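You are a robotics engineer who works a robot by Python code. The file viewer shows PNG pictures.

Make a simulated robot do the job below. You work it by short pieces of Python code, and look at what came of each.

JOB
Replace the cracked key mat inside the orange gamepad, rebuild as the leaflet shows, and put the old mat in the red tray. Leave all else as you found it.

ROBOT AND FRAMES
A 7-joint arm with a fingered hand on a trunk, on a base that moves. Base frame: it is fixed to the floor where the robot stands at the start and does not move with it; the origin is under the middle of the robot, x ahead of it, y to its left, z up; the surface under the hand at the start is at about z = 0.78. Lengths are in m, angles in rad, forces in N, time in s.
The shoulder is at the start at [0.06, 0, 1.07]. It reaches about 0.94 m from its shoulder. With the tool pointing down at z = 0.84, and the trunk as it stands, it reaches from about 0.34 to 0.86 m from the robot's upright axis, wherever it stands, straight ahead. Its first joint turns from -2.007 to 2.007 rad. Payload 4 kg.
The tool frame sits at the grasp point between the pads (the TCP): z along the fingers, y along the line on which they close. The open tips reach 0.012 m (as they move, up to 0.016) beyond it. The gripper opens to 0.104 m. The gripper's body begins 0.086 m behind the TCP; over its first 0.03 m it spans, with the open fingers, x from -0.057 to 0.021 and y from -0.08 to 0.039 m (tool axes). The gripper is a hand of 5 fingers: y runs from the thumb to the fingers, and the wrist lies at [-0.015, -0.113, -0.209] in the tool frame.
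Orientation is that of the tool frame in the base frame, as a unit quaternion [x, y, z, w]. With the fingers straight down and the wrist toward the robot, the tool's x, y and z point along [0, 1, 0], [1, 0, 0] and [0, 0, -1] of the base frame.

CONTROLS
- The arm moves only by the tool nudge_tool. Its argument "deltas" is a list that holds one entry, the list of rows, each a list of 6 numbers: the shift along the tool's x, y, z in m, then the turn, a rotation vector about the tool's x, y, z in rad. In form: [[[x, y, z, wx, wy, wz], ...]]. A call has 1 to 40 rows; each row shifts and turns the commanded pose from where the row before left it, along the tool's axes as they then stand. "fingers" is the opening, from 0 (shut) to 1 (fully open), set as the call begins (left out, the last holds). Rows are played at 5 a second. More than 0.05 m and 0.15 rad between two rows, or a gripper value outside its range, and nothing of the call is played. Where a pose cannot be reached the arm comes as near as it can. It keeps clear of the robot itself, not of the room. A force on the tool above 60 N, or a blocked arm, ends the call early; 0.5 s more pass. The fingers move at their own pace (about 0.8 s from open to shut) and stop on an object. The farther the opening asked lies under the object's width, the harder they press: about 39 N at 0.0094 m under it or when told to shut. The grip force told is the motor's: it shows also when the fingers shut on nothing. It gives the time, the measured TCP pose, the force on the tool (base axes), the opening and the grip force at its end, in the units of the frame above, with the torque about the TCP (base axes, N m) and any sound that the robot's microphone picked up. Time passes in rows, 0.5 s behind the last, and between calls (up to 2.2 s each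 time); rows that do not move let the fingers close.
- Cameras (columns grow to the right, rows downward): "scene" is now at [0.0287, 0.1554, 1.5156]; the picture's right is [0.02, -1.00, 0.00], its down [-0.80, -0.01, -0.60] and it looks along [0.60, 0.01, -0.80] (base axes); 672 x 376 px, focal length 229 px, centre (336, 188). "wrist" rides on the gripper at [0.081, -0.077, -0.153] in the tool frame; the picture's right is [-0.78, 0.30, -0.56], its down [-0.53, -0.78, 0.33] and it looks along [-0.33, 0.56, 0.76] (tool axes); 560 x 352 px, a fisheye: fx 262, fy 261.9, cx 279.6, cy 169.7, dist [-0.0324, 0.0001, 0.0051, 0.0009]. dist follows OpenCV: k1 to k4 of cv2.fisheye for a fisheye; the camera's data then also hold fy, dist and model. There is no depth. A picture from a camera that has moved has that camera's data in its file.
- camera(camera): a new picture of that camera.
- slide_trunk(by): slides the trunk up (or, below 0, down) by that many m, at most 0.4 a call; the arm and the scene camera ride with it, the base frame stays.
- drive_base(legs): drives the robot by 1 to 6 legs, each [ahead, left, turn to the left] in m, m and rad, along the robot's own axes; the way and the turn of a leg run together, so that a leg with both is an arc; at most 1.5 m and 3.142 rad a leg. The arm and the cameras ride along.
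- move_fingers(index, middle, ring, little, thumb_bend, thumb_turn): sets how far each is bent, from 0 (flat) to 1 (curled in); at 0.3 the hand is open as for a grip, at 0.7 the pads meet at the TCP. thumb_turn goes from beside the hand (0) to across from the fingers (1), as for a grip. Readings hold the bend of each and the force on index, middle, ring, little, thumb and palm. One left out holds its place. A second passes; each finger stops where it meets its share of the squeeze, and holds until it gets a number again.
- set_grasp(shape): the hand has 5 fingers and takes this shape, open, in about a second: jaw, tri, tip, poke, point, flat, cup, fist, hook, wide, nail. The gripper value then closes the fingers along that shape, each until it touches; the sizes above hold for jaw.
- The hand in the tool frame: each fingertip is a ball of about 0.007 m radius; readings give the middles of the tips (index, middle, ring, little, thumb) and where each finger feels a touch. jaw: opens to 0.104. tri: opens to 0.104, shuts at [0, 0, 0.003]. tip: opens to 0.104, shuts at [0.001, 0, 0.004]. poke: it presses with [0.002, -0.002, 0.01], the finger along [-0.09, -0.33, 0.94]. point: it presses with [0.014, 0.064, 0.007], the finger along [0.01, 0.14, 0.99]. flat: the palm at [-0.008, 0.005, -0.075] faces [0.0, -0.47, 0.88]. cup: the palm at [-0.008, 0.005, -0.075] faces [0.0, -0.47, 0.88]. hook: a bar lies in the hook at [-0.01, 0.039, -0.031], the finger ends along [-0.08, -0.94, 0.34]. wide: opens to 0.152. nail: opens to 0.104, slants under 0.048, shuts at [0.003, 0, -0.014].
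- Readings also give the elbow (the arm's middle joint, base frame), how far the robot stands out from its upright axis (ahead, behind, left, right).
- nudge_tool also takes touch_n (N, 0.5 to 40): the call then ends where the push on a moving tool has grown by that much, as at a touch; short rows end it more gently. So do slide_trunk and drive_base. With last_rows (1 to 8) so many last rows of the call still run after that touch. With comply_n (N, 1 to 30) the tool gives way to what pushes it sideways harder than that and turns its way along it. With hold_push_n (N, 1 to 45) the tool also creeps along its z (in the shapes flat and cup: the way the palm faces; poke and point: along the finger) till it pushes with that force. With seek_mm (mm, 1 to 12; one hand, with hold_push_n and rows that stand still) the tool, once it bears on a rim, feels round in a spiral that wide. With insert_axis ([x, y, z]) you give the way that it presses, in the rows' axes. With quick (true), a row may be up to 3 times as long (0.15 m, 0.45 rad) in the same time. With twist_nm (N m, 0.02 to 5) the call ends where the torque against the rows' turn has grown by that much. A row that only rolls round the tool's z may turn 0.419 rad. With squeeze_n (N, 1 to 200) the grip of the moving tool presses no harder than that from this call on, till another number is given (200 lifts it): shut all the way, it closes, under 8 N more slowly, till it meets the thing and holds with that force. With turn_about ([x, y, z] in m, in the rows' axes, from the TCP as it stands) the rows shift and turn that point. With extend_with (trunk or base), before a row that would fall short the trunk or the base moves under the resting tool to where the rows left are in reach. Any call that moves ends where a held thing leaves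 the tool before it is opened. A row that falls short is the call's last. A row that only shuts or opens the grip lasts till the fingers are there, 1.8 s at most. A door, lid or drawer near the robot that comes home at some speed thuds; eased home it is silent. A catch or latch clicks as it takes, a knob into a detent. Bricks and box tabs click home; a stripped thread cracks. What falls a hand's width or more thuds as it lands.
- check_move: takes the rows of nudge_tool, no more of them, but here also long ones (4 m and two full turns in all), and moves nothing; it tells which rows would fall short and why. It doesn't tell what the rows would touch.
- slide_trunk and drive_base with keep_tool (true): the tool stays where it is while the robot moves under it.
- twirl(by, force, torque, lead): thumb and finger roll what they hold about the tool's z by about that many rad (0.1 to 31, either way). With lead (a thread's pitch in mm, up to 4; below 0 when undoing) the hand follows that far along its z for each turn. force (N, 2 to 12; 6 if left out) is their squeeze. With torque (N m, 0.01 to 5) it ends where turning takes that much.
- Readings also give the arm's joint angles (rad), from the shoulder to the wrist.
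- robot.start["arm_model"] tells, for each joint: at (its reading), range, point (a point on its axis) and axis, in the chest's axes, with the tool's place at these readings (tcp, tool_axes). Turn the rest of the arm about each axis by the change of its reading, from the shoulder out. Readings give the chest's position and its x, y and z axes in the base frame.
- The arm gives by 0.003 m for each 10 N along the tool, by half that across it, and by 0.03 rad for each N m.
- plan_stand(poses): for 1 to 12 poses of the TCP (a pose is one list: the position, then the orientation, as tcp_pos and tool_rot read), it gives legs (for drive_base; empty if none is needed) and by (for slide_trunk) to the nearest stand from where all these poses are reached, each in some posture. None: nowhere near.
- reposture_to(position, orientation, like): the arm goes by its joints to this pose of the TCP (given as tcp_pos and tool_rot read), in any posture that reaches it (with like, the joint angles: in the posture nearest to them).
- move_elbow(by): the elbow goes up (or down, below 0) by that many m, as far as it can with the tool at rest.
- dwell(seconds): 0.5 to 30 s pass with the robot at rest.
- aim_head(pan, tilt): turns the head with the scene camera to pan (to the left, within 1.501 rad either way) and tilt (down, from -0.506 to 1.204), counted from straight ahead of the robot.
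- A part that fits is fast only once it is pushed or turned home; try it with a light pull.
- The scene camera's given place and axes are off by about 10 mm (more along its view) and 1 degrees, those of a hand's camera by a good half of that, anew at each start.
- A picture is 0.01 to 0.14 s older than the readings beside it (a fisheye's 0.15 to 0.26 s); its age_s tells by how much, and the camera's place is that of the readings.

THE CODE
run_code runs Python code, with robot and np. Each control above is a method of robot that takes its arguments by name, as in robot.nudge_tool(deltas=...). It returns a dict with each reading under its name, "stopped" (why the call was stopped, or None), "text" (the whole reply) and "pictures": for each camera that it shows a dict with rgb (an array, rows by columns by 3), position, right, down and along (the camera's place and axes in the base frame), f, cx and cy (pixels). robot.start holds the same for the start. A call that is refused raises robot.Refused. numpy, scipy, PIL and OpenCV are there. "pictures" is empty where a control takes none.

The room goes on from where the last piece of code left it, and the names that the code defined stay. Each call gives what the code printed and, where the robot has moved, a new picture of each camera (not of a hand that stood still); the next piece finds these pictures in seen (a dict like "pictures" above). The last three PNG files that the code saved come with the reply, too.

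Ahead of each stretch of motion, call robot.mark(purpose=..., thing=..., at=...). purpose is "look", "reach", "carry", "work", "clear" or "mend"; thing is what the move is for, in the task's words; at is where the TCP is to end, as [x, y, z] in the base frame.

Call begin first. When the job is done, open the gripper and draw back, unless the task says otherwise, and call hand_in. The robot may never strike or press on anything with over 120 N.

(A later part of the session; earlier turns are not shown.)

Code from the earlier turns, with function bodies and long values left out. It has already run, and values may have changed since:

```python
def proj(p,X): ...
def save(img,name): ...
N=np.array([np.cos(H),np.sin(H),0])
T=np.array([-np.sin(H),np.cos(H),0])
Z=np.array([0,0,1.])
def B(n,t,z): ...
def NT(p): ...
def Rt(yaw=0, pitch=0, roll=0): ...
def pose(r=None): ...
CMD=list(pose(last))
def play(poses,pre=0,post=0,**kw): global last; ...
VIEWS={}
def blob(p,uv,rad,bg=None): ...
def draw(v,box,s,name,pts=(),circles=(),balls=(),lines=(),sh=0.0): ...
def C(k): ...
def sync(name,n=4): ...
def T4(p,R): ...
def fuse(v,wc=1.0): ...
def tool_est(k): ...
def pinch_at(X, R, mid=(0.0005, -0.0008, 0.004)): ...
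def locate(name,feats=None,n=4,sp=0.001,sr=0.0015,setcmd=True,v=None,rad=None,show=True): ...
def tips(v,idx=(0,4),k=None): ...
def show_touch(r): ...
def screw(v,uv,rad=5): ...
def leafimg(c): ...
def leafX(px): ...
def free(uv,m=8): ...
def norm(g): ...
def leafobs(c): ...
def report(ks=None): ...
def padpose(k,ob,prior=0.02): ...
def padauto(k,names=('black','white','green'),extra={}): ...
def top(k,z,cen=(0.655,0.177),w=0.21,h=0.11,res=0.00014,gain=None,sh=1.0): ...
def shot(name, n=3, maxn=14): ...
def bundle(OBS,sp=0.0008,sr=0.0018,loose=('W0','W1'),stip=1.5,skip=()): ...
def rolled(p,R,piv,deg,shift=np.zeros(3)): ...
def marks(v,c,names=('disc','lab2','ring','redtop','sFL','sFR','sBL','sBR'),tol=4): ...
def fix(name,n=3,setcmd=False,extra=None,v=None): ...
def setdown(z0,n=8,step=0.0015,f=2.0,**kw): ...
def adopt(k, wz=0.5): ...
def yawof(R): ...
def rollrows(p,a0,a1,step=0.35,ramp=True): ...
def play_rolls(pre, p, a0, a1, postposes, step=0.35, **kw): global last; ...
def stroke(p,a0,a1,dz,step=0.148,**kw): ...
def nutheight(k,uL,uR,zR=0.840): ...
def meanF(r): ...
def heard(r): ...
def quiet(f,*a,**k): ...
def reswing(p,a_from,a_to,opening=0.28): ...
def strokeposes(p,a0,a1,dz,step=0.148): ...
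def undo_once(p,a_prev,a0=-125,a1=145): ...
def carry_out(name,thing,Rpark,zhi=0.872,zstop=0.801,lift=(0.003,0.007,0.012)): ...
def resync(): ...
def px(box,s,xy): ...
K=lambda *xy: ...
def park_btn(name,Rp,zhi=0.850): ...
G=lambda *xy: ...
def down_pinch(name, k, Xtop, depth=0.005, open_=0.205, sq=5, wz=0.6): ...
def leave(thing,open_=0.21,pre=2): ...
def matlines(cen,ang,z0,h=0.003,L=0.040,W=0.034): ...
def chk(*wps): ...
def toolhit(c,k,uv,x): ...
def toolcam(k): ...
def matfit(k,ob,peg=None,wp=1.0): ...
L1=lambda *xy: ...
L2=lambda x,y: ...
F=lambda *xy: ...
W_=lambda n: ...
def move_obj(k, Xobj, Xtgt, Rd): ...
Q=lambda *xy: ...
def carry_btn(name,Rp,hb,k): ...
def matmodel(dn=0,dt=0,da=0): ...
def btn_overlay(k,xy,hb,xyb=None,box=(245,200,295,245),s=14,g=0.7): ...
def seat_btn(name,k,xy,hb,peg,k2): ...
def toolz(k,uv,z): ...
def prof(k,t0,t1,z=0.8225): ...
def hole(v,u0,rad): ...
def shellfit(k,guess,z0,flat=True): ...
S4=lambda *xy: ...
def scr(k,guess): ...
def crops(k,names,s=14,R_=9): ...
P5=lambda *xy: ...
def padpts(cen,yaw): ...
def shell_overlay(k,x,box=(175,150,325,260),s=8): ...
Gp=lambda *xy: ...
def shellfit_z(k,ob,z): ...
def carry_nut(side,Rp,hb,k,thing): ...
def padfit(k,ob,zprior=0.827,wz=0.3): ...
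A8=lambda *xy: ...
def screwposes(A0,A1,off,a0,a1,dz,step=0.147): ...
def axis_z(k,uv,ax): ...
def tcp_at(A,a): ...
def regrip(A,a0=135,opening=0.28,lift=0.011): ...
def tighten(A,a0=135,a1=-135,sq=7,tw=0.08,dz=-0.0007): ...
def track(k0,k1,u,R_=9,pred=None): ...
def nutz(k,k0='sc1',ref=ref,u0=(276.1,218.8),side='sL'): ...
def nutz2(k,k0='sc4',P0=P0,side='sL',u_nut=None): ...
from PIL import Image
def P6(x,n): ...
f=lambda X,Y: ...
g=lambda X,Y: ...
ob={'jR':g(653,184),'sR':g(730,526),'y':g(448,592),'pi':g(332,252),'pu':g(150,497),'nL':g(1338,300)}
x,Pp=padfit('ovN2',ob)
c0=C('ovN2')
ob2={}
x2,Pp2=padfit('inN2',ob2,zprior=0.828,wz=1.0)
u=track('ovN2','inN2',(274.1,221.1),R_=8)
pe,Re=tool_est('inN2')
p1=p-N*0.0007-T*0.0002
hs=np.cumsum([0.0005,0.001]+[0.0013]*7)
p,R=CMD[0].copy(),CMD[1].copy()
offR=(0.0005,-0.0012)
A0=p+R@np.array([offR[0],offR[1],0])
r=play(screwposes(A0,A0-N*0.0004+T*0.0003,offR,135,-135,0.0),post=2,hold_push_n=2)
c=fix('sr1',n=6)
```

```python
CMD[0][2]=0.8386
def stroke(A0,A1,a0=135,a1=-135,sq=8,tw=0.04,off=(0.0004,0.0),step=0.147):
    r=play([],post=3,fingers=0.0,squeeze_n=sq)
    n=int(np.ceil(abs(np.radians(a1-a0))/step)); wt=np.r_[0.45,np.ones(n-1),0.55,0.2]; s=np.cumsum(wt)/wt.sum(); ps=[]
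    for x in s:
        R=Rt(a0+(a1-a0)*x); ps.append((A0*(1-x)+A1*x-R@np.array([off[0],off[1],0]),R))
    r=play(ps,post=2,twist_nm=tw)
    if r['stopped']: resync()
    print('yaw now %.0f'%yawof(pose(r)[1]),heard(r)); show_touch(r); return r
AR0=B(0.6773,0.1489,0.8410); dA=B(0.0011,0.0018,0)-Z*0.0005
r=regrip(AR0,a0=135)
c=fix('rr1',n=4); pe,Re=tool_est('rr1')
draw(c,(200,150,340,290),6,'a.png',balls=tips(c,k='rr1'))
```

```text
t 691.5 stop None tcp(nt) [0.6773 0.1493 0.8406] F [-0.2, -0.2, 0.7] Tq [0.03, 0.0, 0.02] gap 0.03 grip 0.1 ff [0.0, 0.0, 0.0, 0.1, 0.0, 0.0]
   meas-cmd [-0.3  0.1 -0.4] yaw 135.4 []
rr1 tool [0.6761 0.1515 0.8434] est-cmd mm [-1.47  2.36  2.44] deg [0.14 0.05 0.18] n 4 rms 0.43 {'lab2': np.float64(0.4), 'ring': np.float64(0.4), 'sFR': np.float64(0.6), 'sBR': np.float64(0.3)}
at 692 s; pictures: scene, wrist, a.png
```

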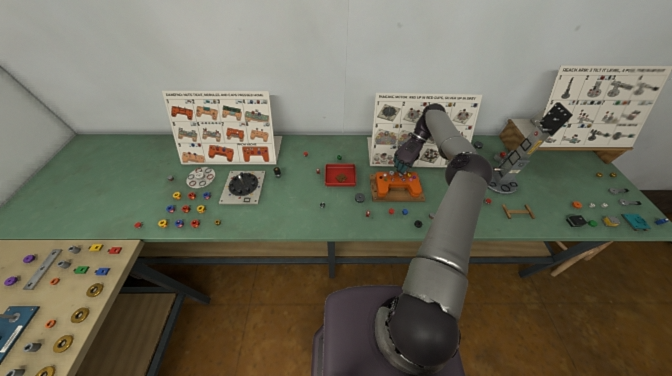

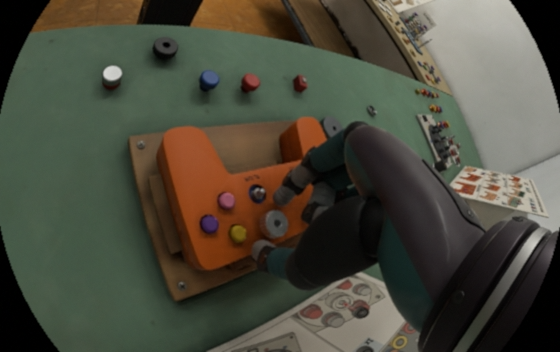

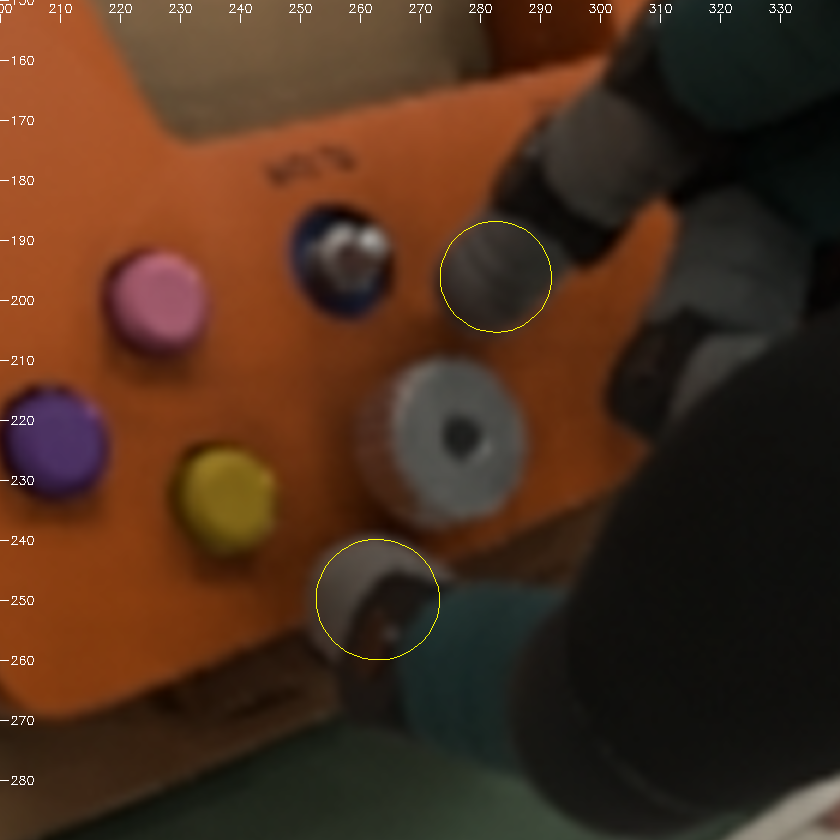

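```python
nb=toolz('rr1',(276.8,223.0),0.0002); print(nb)
R=CMD[1]; corr_=R@np.array([nb[0]-0.0008,nb[1]-0.0003,0]); print(NT(corr_)*1000)
AR0=AR0+corr_*0.85-Z*0.0012
def stroke(A0,A1,a0=135,a1=-135,sq=8,tw=0.04,off=(0.0004,0.0),step=0.147):
    p0,R0=tcp_at(A0,a0)
    r=play([(p0,R0)],post=2,fingers=0.0,squeeze_n=sq)
    n=int(np.ceil(abs(np.radians(a1-a0))/step)); wt=np.r_[0.45,np.ones(n-1),0.55,0.2]; s=np.cumsum(wt)/wt.sum(); ps=[]
    for x in s:
        R=Rt(a0+(a1-a0)*x); ps.append((A0*(1-x)+A1*x-R@np.array([off[0],off[1],0]),R))
    r=play(ps,post=2,twist_nm=tw)
    if r['stopped']: resync()
    print('yaw now %.0f'%yawof(pose(r)[1]),heard(r)); show_touch(r); return r
AR1=B(0.6785,0.1508,0.8405); print(NT(AR0),NT(AR1))
r=stroke(AR0,AR1)
c=fix('sr2',n=6)
save(np.hstack([draw(C(k),(170,140,340,340),4,None,balls=tips(C(k),k=k)) for k in ('sr1','sr2')]),'a.png')
```

```text
[-0.0016 -0.0011  0.0002]
[2.6436 0.7244 0.    ]
[0.6795 0.1495 0.8398] [0.6785 0.1508 0.8405]
t 692.7 stop None tcp(nt) [0.6797 0.1509 0.8402] F [-2.5, 1.8, 1.0] Tq [0.02, -0.02, 0.01] gap 0.012 grip 8.0 ff [6.1, 0.0, 0.0, 0.1, 3.8, 0.0]
   meas-cmd mm [-0.1  1.1  0.4] rot [ 0.11 -0.2  -0.39] rows 3
   > mean force: [-0.63, 0.47, 0.44]
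   > touch: [[-0.0007, 0.0089, 0.0036], -, -, -, [0.0001, -0.0078, 0.0027]]
t 701.0 stop None tcp(nt) [0.6788 0.1517 0.8394] F [-0.1, -0.4, 0.0] Tq [0.0, 0.0, 0.02] gap 0.0106 grip 8.2 ff [7.8, 0.0, 0.1, 0.0, 8.1, 0.0]
   meas-cmd mm [ 0.6  0.6 -1.1] rot [-0.03 -0.11 -0.12] rows 37
   > mean force: [-0.47, -0.03, 0.46]
   > touch: [[0.0002, 0.009, 0.0053], -, -, -, [0.0014, -0.0091, 0.0025]]
yaw now -135 []
   fingertips: [[0.0003, 0.0129, 0.0049], [-0.0078, -0.0036, -0.0598], [-0.0263, -0.004, -0.0666], [-0.0363, -0.0052, -0.071], [0.0001, -0.0135, 0.0027]]
   touch: [[0.0002, 0.009, 0.0053], -, -, -, [0.0014, -0.0091, 0.0025]]
sr2 tool [0.6772 0.1522 0.8406] est-cmd mm [-1.04  1.11  0.08] deg [0.08 0.04 0.1 ] n 2 rms 0.18 {'disc': np.float64(0.2), 'sBR': np.float64(0.1)}
at 701 s; pictures: scene, wrist, a.png
```

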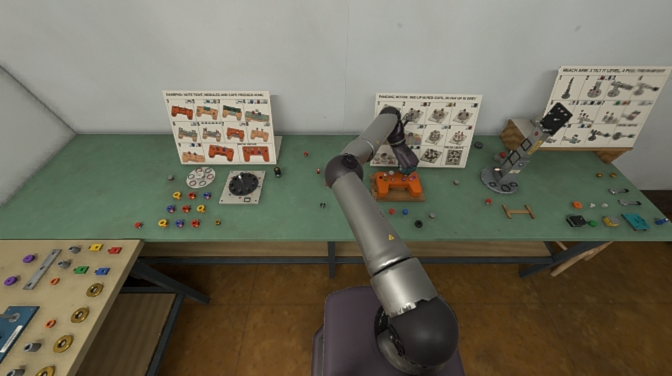

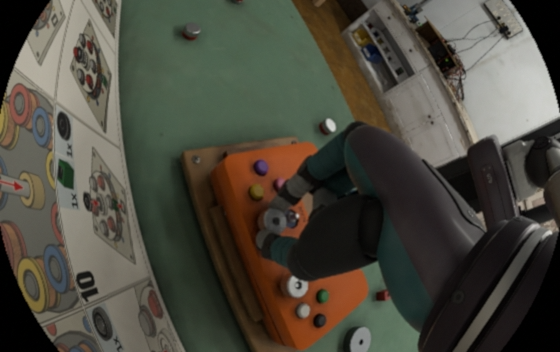

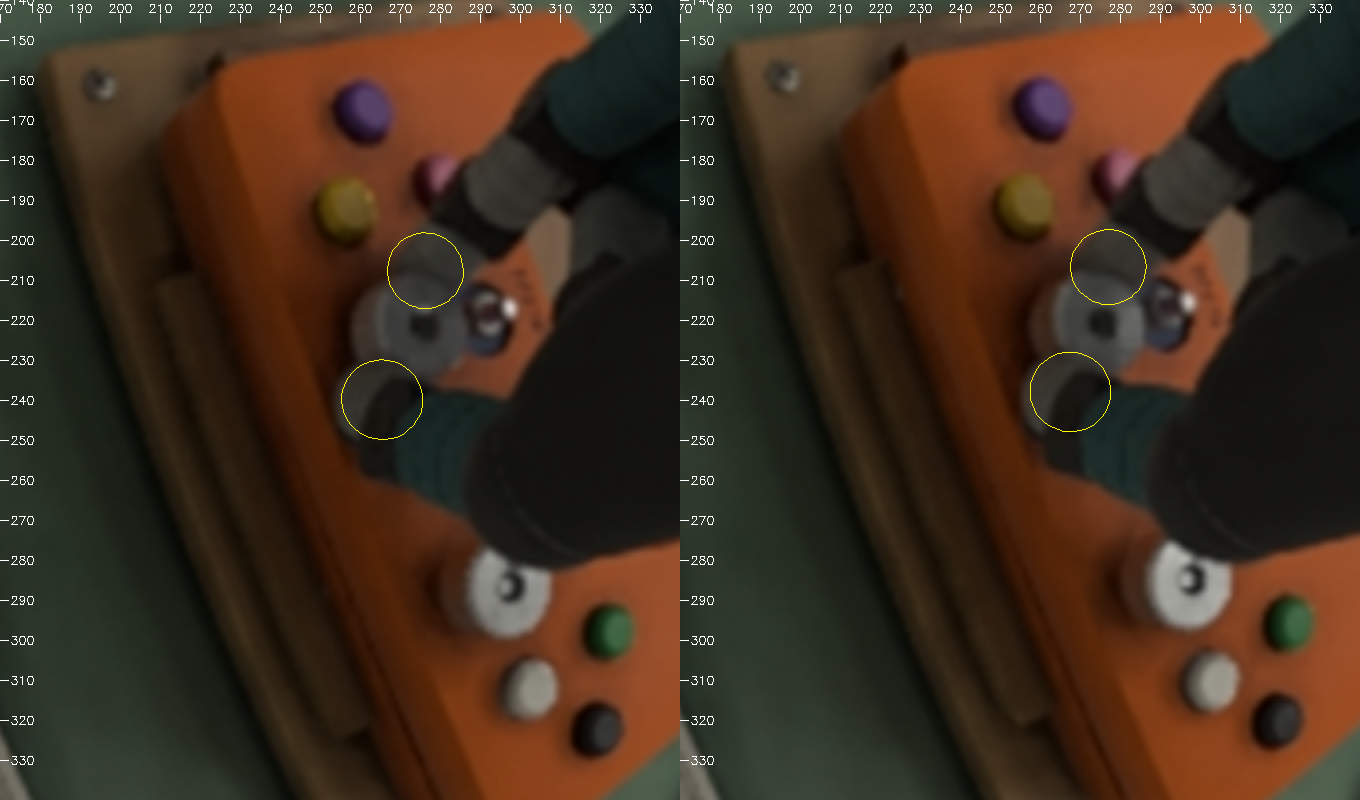

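```python
AR0=B(0.6791,0.1501,0.8394); AR1=B(0.6786,0.1508,0.8400)
for i in (3,4):
    regrip(AR0,a0=135)
    r=stroke(AR0,AR1)
    c=fix('sr%d'%i,n=6)
    if r['stopped']: break
    e=NT(tool_est('sr%d'%i)[0])-np.array([0.6772,0.1520,0.8406-0.0004*(i-2)])
    print('err',(e*1000).round(1))
    d=-(N*e[0]+T*e[1]+Z*e[2])*0.7-Z*0.0004; AR0=AR0+d; AR1=AR1+d
save(np.hstack([draw(C(k),(170,140,340,340),4,None,balls=tips(C(k),k=k)) for k in ('sr3','sr%d'%i)]),'a.png')
```

```text
t 707.8 stop None tcp(nt) [0.6801 0.1495 0.8378] F [-0.5, 0.7, -0.5] Tq [0.0, -0.01, 0.02] gap 0.0307 grip 0.0 ff [0.1, 0.1, 0.1, 0.0, 0.1, 0.0]
   meas-cmd [ 0.7 -0.9 -1.6] yaw 135.2 []
t 710.1 stop None tcp(nt) [0.6804 0.1502 0.8377] F [1.9, 0.3, 0.4] Tq [0.0, 0.04, 0.0] gap 0.0152 grip 7.8 ff [6.4, 0.0, 0.1, 0.0, 7.9, 0.0]
   meas-cmd mm [ 1.  -0.2 -1.7] rot [ 0.06 -0.1  -0.23] rows 3
   > mean force: [0.46, -0.15, 0.58]
   > touch: [[-0.0005, 0.009, 0.0032], -, -, -, [0.0013, -0.0086, 0.0034]]
t 718.6 stop None tcp(nt) [0.6772 0.1519 0.8387] F [0.4, 1.2, 0.5] Tq [-0.04, 0.01, 0.03] gap 0.0136 grip 8.2 ff [5.1, 0.0, 0.1, 0.1, 5.8, 0.1]
   meas-cmd mm [-1.1  0.8 -1.3] rot [ 0.19 -0.17 -0.59] rows 37
   > mean force: [0.94, -0.01, 0.01]
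   > touch: [[0.0013, 0.01, 0.0034], -, -, -, [0.0, -0.0081, 0.0019]]
yaw now -134 []
   fingertips: [[0.0016, 0.0117, 0.0024], [-0.0092, -0.0017, -0.0582], [-0.0254, -0.0042, -0.0664], [-0.0361, -0.0062, -0.0707], [-0.0017, -0.0103, 0.0014]]
   touch: [[0.0013, 0.01, 0.0034], -, -, -, [0.0, -0.0081, 0.0019]]
sr3 tool [0.6771 0.1521 0.8391] est-cmd mm [-1.17  1.   -0.92] deg [0.17 0.02 0.38] n 2 rms 0.38 {'disc': np.float64(0.4), 'sBR': np.float64(0.3)}
err [-0.1  0.1 -1.1]
t 725.2 stop None tcp(nt) [0.6803 0.1504 0.8383] F [0.4, 0.3, 0.6] Tq [-0.01, -0.01, 0.02] gap 0.0282 grip 0.0 ff [0.2, 0.0, 0.0, 0.0, 0.0, 0.1]
   meas-cmd [ 0.9  0.  -1.5] yaw 135.4 ['heard: snap']
t 726.9 stop None tcp(nt) [0.6794 0.1523 0.8375] F [0.0, 3.7, 0.8] Tq [-0.03, 0.04, -0.01] gap 0.011 grip 8.0 ff [6.7, 0.0, 0.0, 0.0, 5.0, 0.1]
   meas-cmd mm [-0.   1.9 -2.3] rot [-0.34 -0.33 -0.39] rows 3
   > mean force: [-0.67, 1.52, 1.78]
   > touch: [[0.0013, 0.0084, 0.005], -, -, -, [0.0008, -0.008, 0.0008]]
t 734.9 stop None tcp(nt) [0.6755 0.1513 0.8385] F [-2.7, -1.0, -0.2] Tq [0.0, 0.01, 0.0] gap 0.0089 grip 8.0 ff [7.5, 0.0, 0.0, 0.0, 5.5, 0.0]
   meas-cmd mm [-2.8  0.3 -1.9] rot [-0.14 -0.08 -0.48] rows 37
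   > mean force: [-3.09, -1.05, 0.09]
   > touch: [[0.0022, 0.0077, 0.0037], -, -, -, [-0.0019, -0.0089, 0.0016]]
yaw now -135 []
   fingertips: [[0.002, 0.0082, 0.0042], [-0.0081, -0.0033, -0.0593], [-0.0253, -0.0037, -0.0637], [-0.037, -0.0051, -0.0713], [-0.0027, -0.0109, 0.0021]]
   touch: [[0.0022, 0.0077, 0.0037], -, -, -, [-0.0019, -0.0089, 0.0016]]
sr4 tool [0.6759 0.1517 0.8388] est-cmd mm [-2.47  0.67 -1.59] deg [0.02 0.14 0.4 ] n 2 rms 0.65 {'disc': np.float64(0.8), 'sBR': np.float64(0.4)}
err [-1.3 -0.3 -1. ]
at 735 s; pictures: scene, wrist, a.png
```

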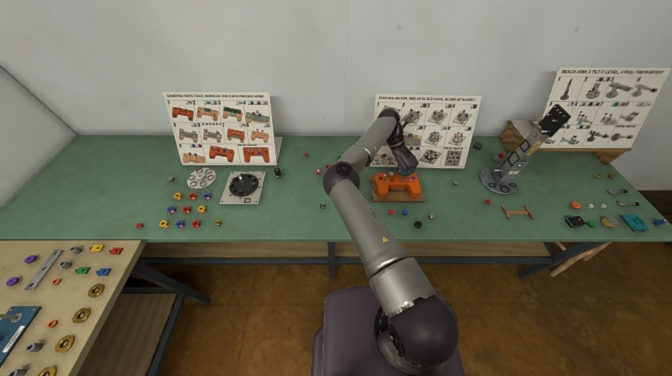

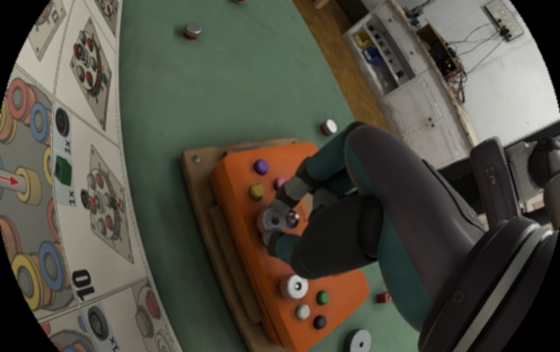

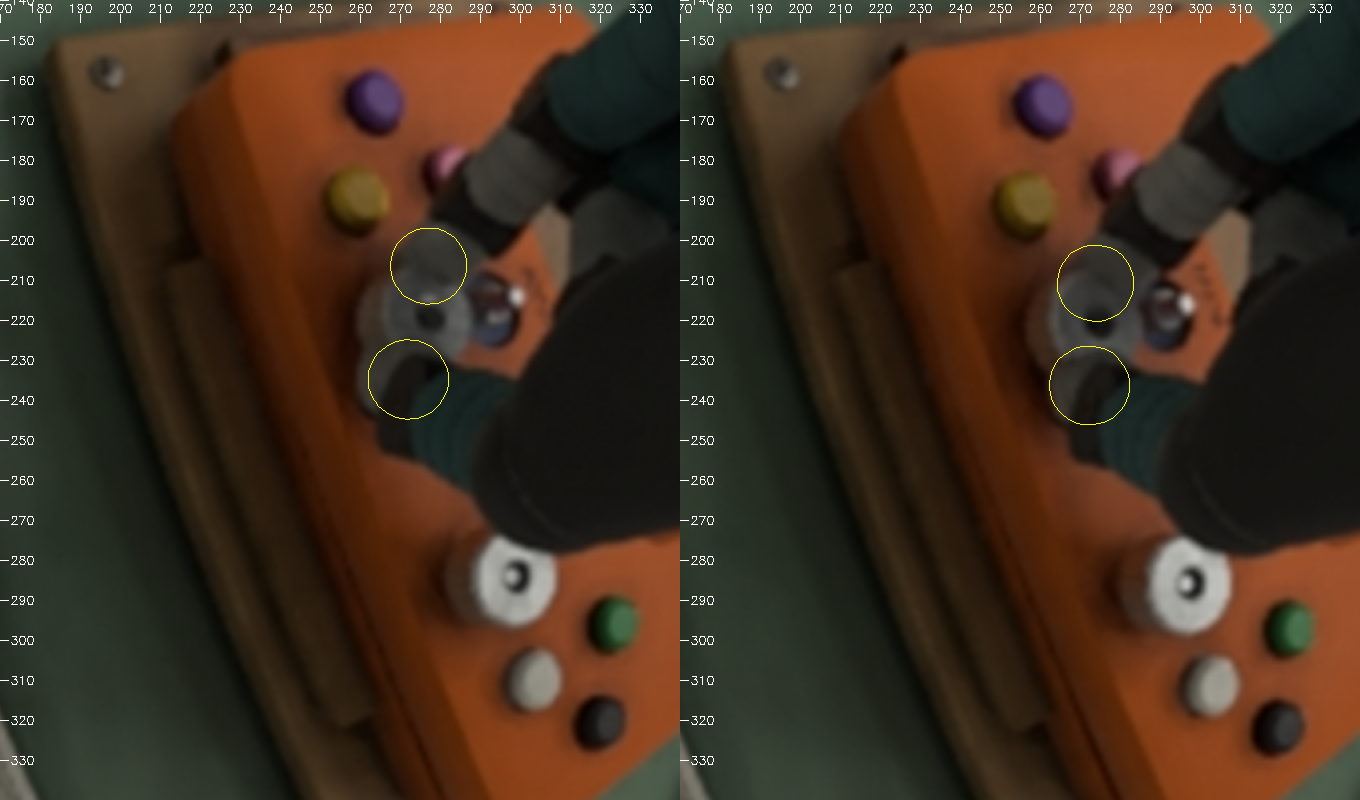

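```python
c=fix('sr4b',n=10)
ims=[draw(C(k),(245,190,315,260),8,None,sh=0.8) for k in ('sr2','sr3','sr4b')]
ims=[(255*(im/255.)**0.6).astype(np.uint8) for im in ims]
save(np.hstack(ims),'a.png')
ims=[draw(C(k),(245,190,315,260),8,None,sh=0.8) for k in ('sc2','sc3','sc4')]
ims=[(255*(im/255.)**0.6).astype(np.uint8) for im in ims]
save(np.hstack(ims),'b.png')
for k in ('sr1','sr2','sr3','sr4'): print(VIEWS[k]['read']['bend'],VIEWS[k]['read']['fingertips'])
sc=np.mean([robot.camera(camera='scene')['pictures']['scene']['rgb'].astype(float) for _ in range(6)],0).astype(np.uint8)
Image.fromarray(sc[150:230,350:450]).resize((1200,960),Image.BICUBIC).save('s.png')
```

```text
sr4b tool [0.6759 0.1517 0.8388] est-cmd mm [-2.5   0.67 -1.61] deg [0.02 0.14 0.39] n 2 rms 0.65 {'disc': np.float64(0.8), 'sBR': np.float64(0.4)}
[0.65, 1.0, 1.0, 1.0, 0.64, 1.0] [[0.001, 0.0115, 0.0042], [-0.0086, -0.0013, -0.0595], [-0.025, -0.0041, -0.0655], [-0.0368, -0.0054, -0.071], [0.0008, -0.0153, 0.0033]]
[0.64, 1.0, 1.0, 1.0, 0.65, 1.0] [[0.0003, 0.0129, 0.0049], [-0.0078, -0.0036, -0.0598], [-0.0263, -0.004, -0.0666], [-0.0363, -0.0052, -0.071], [0.0001, -0.0135, 0.0027]]
[0.67, 1.0, 1.0, 1.0, 0.66, 1.0] [[0.0016, 0.0117, 0.0024], [-0.0092, -0.0017, -0.0582], [-0.0254, -0.0042, -0.0664], [-0.0361, -0.0062, -0.0707], [-0.0017, -0.0103, 0.0014]]
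[0.69, 1.0, 1.0, 1.0, 0.66, 1.0] [[0.002, 0.0082, 0.0042], [-0.0081, -0.0033, -0.0593], [-0.0253, -0.0037, -0.0637], [-0.037, -0.0051, -0.0713], [-0.0027, -0.0109, 0.0021]]
at 735 s; pictures: a.png, b.png, s.png
```

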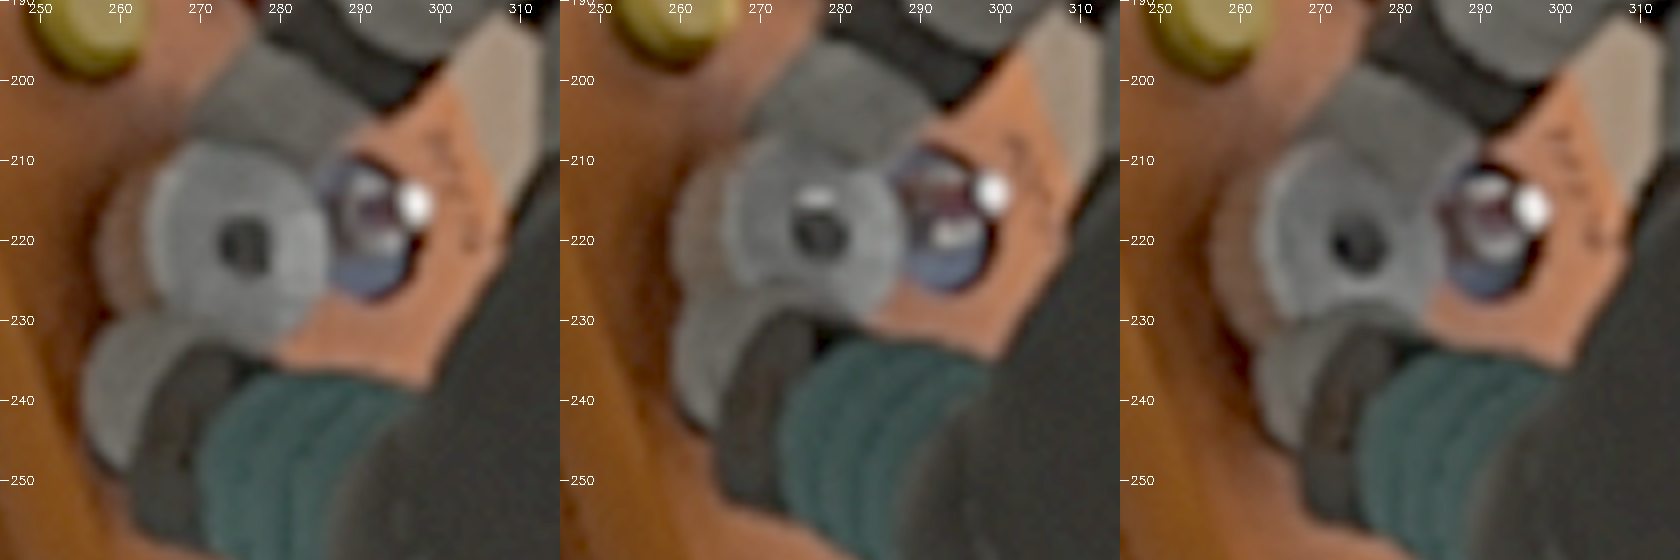

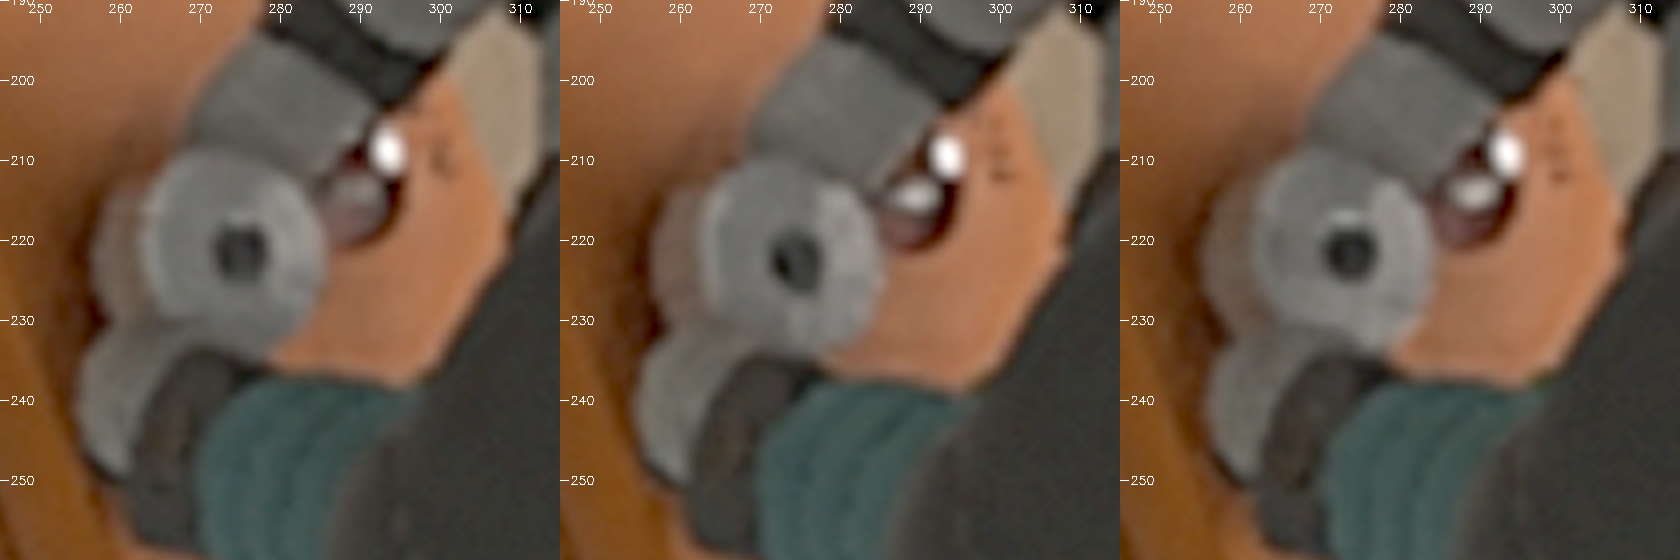

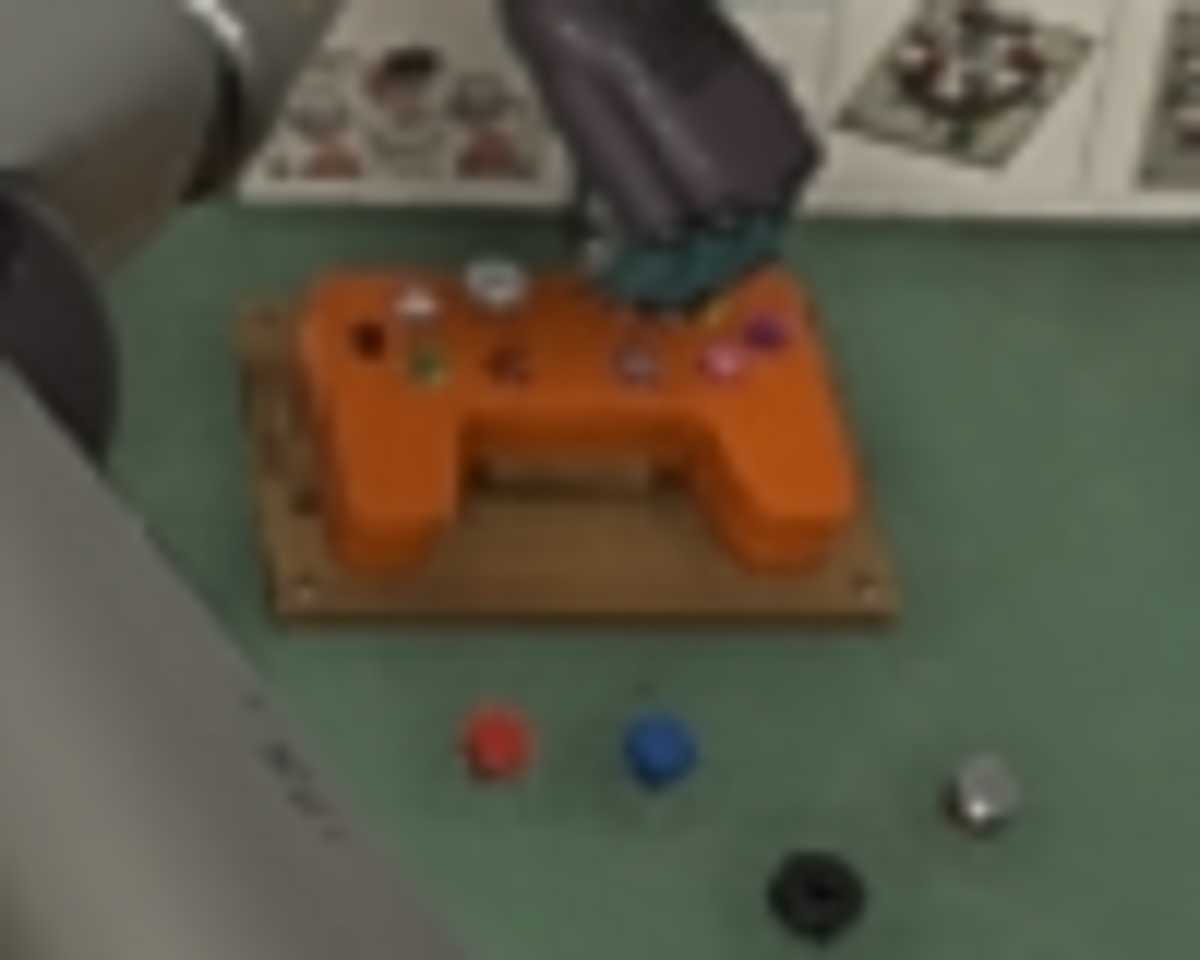

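```python
draw(C('sr1'),(240,150,340,335),7,'a.png',sh=0.6)
ref1={'pu':(261.3,167.6),'y':(256.6,192.2),'nL':(297.8,286.6),'w':(303.2,312.2),'g':(323.2,297.8),'k':(320.0,322.3)}
for k in ('sr1','sr2','sr3','sr4b'):
    ob={n:track('sr1',k,u,R_=7) for n,u in ref1.items()}
    x,Pp=padfit(k,ob,zprior=0.8275,wz=0.5)
    u=blob(VIEWS[k],{'sr1':(276,221.5),'sr2':(275.6,221),'sr3':(277.6,219.3),'sr4b':(275,220.7)}[k],5)
    z_,e=axis_z(k,u,Pp['sR']); print('   nut px',u.round(1),'top above shell %.2f miss %.2f'%((z_-x[2])*1000,e*1000),'axis',NT(Pp['sR']))
```

```text
sr1 [0.6635 0.1756 0.8273] yaw 1.25 [ 0.1 -0.3  0.1  0.2 -0.3  0.4 -0.2 -0.   0.1 -0.1  0.4 -0.2 -0.1]
   nut px [276.  221.7] top above shell 17.21 miss 0.27 axis [0.6791 0.151  0.8273]
sr2 [0.6638 0.1769 0.8271] yaw 1.67 [ 0.1 -0.  -0.  -0.1 -0.5  0.3 -0.2 -0.2  0.2 -0.   0.5 -0.  -0.2]
   nut px [275.4 220.8] top above shell 16.44 miss 0.23 axis [0.6795 0.1524 0.8271]
sr3 [0.6629 0.1763 0.8272] yaw 0.83 [ 0.1 -0.1  0.2 -0.2 -0.6  0.7 -0.2 -0.2  0.2 -0.2  0.3 -0.2 -0.1]
   nut px [277.2 219.5] top above shell 15.58 miss 0.03 axis [0.6783 0.1515 0.8272]
sr4b [0.6637 0.1765 0.8271] yaw 1.50 [ 0.2 -0.1 -0.1 -0.  -0.2  0.3 -0.4  0.2  0.2 -0.2  0.4 -0.2 -0.2]
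   nut px [274.7 220.5] top above shell 15.57 miss 0.54 axis [0.6794 0.1519 0.8271]
at 735 s; pictures: a.png
```

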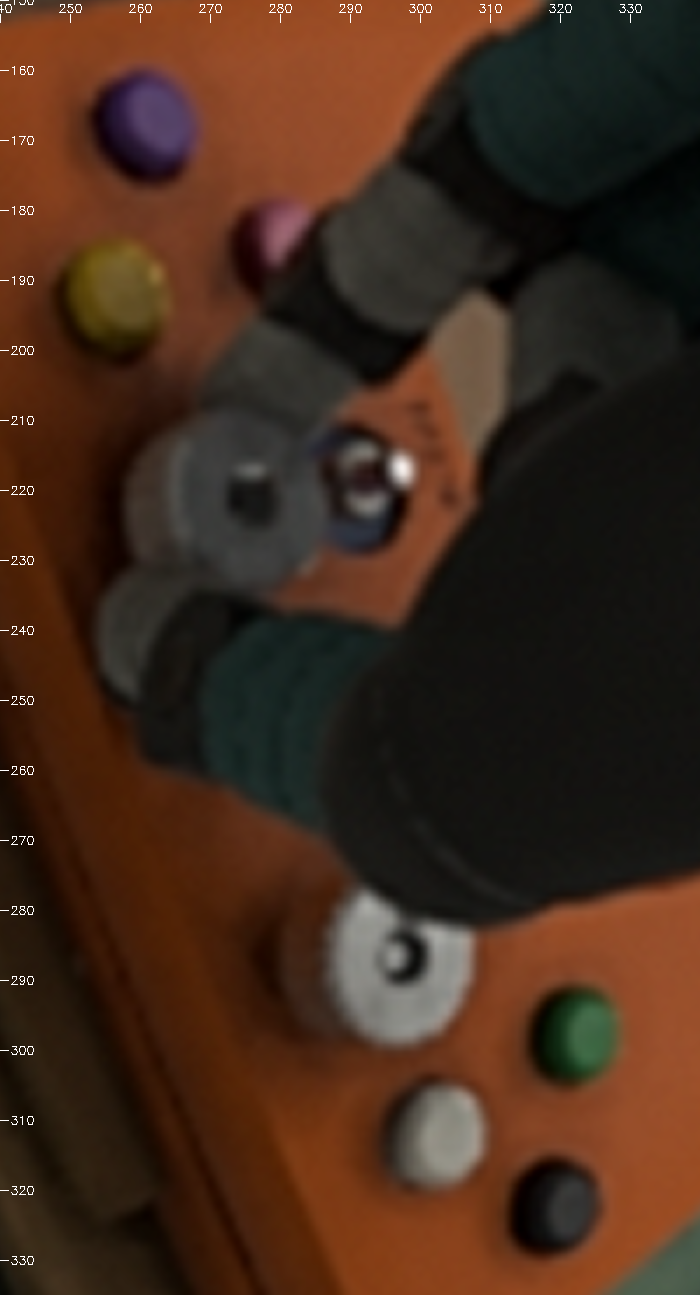

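```python
AR0=AR0+Z*0.0016+T*0.0006-N*0.0005; AR1=AR1+Z*0.0013
print(NT(AR0),NT(AR1))
r=regrip(AR0,a0=135)
c=fix('rr5',n=6); pe,Re=tool_est('rr5')
u=blob(VIEWS['rr5'],(276,221),6); print(u, toolz('rr5',u,pe[2]-0.8425))
save(np.hstack([draw(C(k),(200,170,320,270),6,None,balls=tips(C(k),k=k)) for k in ('rr1','rr5')]),'a.png')
```

```text
[0.6796 0.1509 0.8417] [0.6796 0.151  0.842 ]
t 740.9 stop None tcp(nt) [0.6798 0.1509 0.8395] F [-0.2, -0.4, -0.9] Tq [-0.01, 0.02, 0.0] gap 0.032 grip 0.0 ff [0.0, 0.0, 0.1, 0.1, 0.0, 0.0]
   meas-cmd [ 0.  -0.2 -2.2] yaw 135.5 []
rr5 tool [0.679  0.1526 0.843 ] est-cmd mm [-0.82  1.48  1.36] deg [ 0.24 -0.03  0.34] n 4 rms 0.44 {'lab2': np.float64(0.6), 'ring': np.float64(0.2), 'sFR': np.float64(0.4), 'sBR': np.float64(0.4)}
[274.1533 220.6252] [ 0.0009 -0.0004  0.0005]
at 741 s; pictures: scene, wrist, a.png
```

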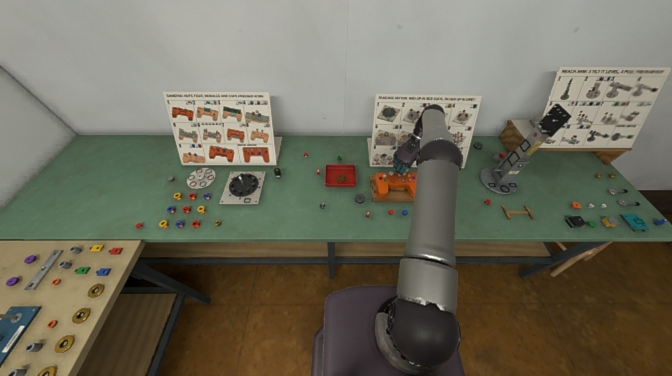

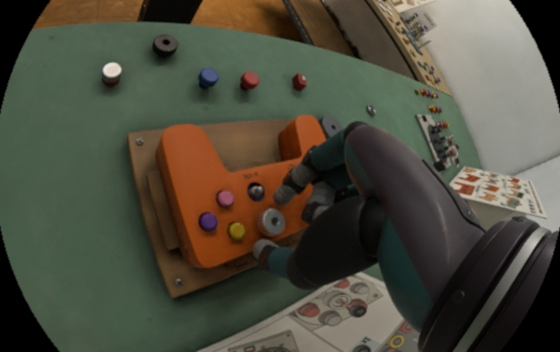

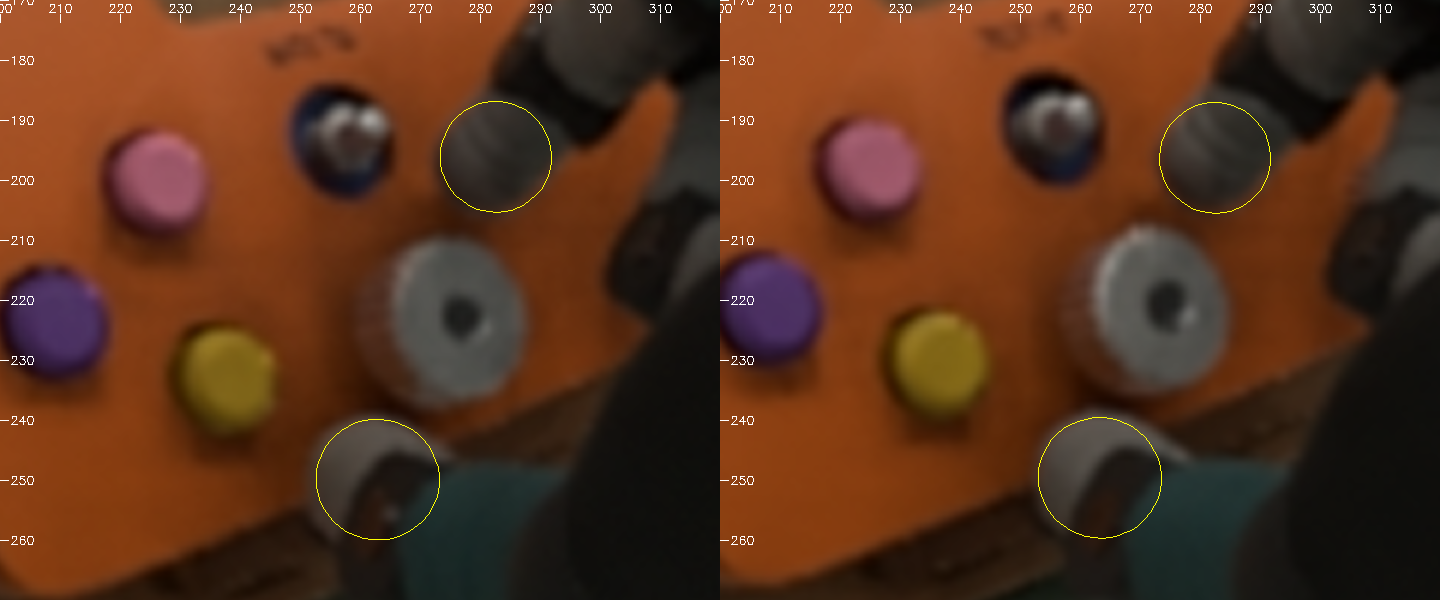

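```python
AR0=AR0+CMD[1]@np.array([0.0001,-0.0006,0.0005])
r=stroke(AR0,AR1,sq=7)
def nutR(k,u0):
    ob={n:track('sr1',k,u,R_=7) for n,u in ref1.items()}
    x,Pp=padfit(k,ob,zprior=0.8275,wz=0.5)
    u=blob(VIEWS[k],u0,5)
    z_,e=axis_z(k,u,Pp['sR']); print('   nut px',u.round(1),'top above shell %.2f miss %.2f'%((z_-x[2])*1000,e*1000),'axis',NT(Pp['sR']))
c=fix('sr5',n=6)
if not r['stopped']: nutR('sr5',(275.5,221))
save(np.hstack([draw(C(k),(170,140,340,340),4,None,balls=tips(C(k),k=k)) for k in ('sr2','sr5')]),'a.png')
```

```text
t 743.1 stop None tcp(nt) [0.6801 0.152  0.8393] F [0.3, 0.7, -0.5] Tq [0.0, 0.02, 0.05] gap 0.0159 grip 7.0 ff [5.5, 0.0, 0.0, 0.0, 5.6, 0.1]
   meas-cmd mm [-0.1  1.3 -1.9] rot [-0.08 -0.31 -0.39] rows 3
   > mean force: [0.21, -0.18, 0.18]
   > touch: [[0.0005, 0.0091, 0.0042], -, -, -, [0.0002, -0.0077, 0.0031]]
t 751.1 stop None tcp(nt) [0.6788 0.153  0.839 ] F [-0.1, 0.5, 0.2] Tq [-0.04, -0.02, 0.02] gap 0.0149 grip 7.0 ff [6.5, 0.1, 0.0, 0.0, 6.2, 0.0]
   meas-cmd mm [-0.5  1.8 -3. ] rot [ 0.06  0.22 -0.48] rows 37
   > mean force: [0.27, -0.23, 0.15]
   > touch: [[-0.0002, 0.0104, 0.004], -, -, -, [0.0004, -0.0086, 0.0027]]
yaw now -135 []
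   fingertips: [[0.0003, 0.0138, 0.0044], [-0.009, -0.0019, -0.0593], [-0.0262, -0.0047, -0.0661], [-0.0364, -0.0046, -0.071], [-0.0001, -0.0141, 0.0031]]
   touch: [[-0.0002, 0.0104, 0.004], -, -, -, [0.0004, -0.0086, 0.0027]]
sr5 tool [0.6779 0.1523 0.8396] est-cmd mm [-1.41  1.01 -2.38] deg [-0.01 -0.08  0.39] n 2 rms 0.66 {'disc': np.float64(0.8), 'sBR': np.float64(0.4)}
sr5 [0.6639 0.1765 0.8274] yaw 1.35 [ 0.2 -0.4 -0.1  0.5 -0.3  0.  -0.3  0.2  0.2 -0.2  0.3 -0.1 -0.1]
   nut px [275.4 219.7] top above shell 14.53 miss 0.35 axis [0.6795 0.1519 0.8274]
at 751 s; pictures: scene, wrist, a.png
```

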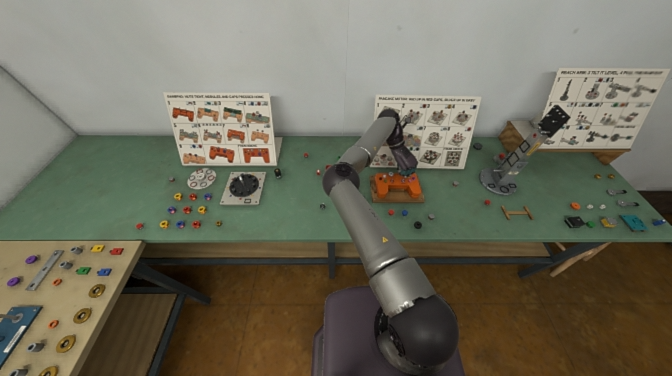

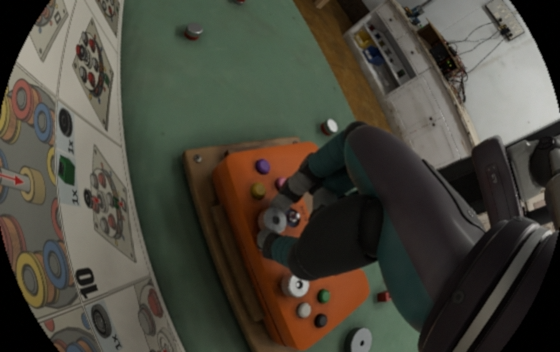

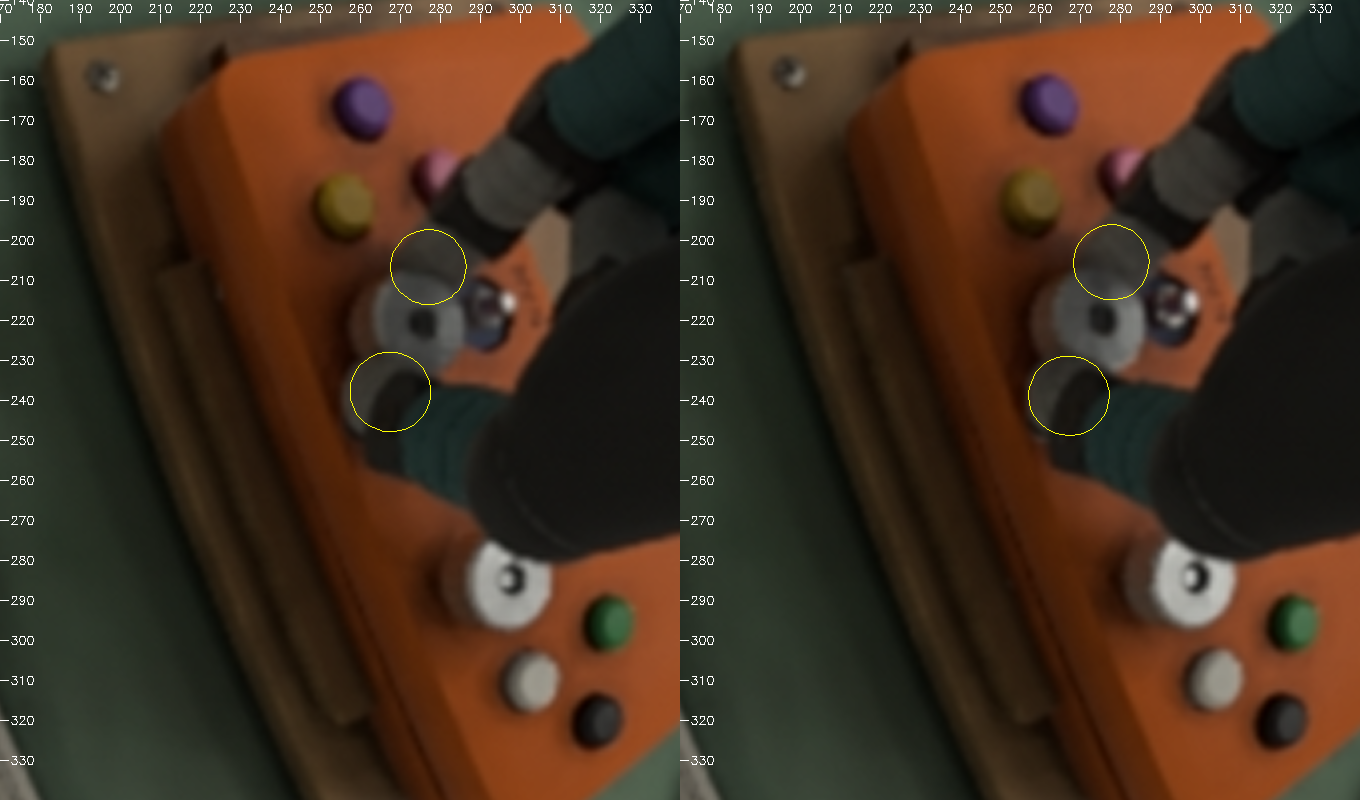

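```python
AR0=AR0+Z*0.0009-T*0.0002; AR1=AR1+Z*0.0009-T*0.0002
r=regrip(AR0,a0=135)
r=stroke(AR0,AR1,sq=7,tw=0.04)
c=fix('sr6',n=6)
if not r['stopped']: nutR('sr6',(275.5,221))
save(np.hstack([draw(C(k),(170,140,340,340),4,None,balls=tips(C(k),k=k)) for k in ('sr5','sr6')]),'a.png')
```

```text
t 757.1 stop None tcp(nt) [0.6782 0.1499 0.8398] F [0.0, 0.2, -0.8] Tq [-0.02, 0.0, 0.02] gap 0.0312 grip 0.1 ff [0.0, 0.0, 0.0, 0.0, 0.0, 0.1]
   meas-cmd [-2.  -0.6 -2.3] yaw 135.4 []
t 758.9 stop None tcp(nt) [0.6782 0.1501 0.8398] F [-0.6, 0.4, 0.0] Tq [0.03, 0.06, -0.02] gap 0.0142 grip 7.1 ff [6.6, 0.0, 0.0, 0.0, 5.9, 0.0]
   meas-cmd mm [-2.  -0.4 -2.3] rot [-0.3  -0.17 -0.39] rows 3
   > mean force: [-0.36, 0.07, 0.19]
   > touch: [[0.0016, 0.0084, 0.0043], -, -, -, [-0.0003, -0.009, 0.0014]]
t 763.8 stop stopped in row 22: the torque grew by the amount asked; the commanded pose is now the measured one tcp(nt) [0.6801 0.1529 0.8382] F [0.4, 3.9, -0.3] Tq [0.02, 0.03, 0.02] gap 0.0103 grip 6.5 ff [4.5, 0.0, 0.0, 0.0, 4.3, 0.1]
   meas-cmd mm [0. 0. 0.] rot [   0.65   -0.18 -110.98] rows 37
   > touch: [[0.0011, 0.0067, 0.0019], -, -, -, [0.002, -0.0084, 0.0022]]
   > stopped in row 22: the torque grew by the amount asked; the commanded pose is now the measured one
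yaw now -24 []
   fingertips: [[0.0025, 0.0085, 0.0027], [-0.0082, -0.0023, -0.0586], [-0.0248, -0.0043, -0.0664], [-0.0368, -0.006, -0.07], [0.0045, -0.0114, 0.0022]]
   touch: [[0.0011, 0.0067, 0.0019], -, -, -, [0.002, -0.0084, 0.0022]]
sr6 tool [0.6794 0.1534 0.8384] est-cmd mm [-1.25  0.2   0.33] deg [ 0.19 -0.09 -1.85] n 15 rms 0.30 {}
at 764 s; pictures: scene, wrist, a.png
```

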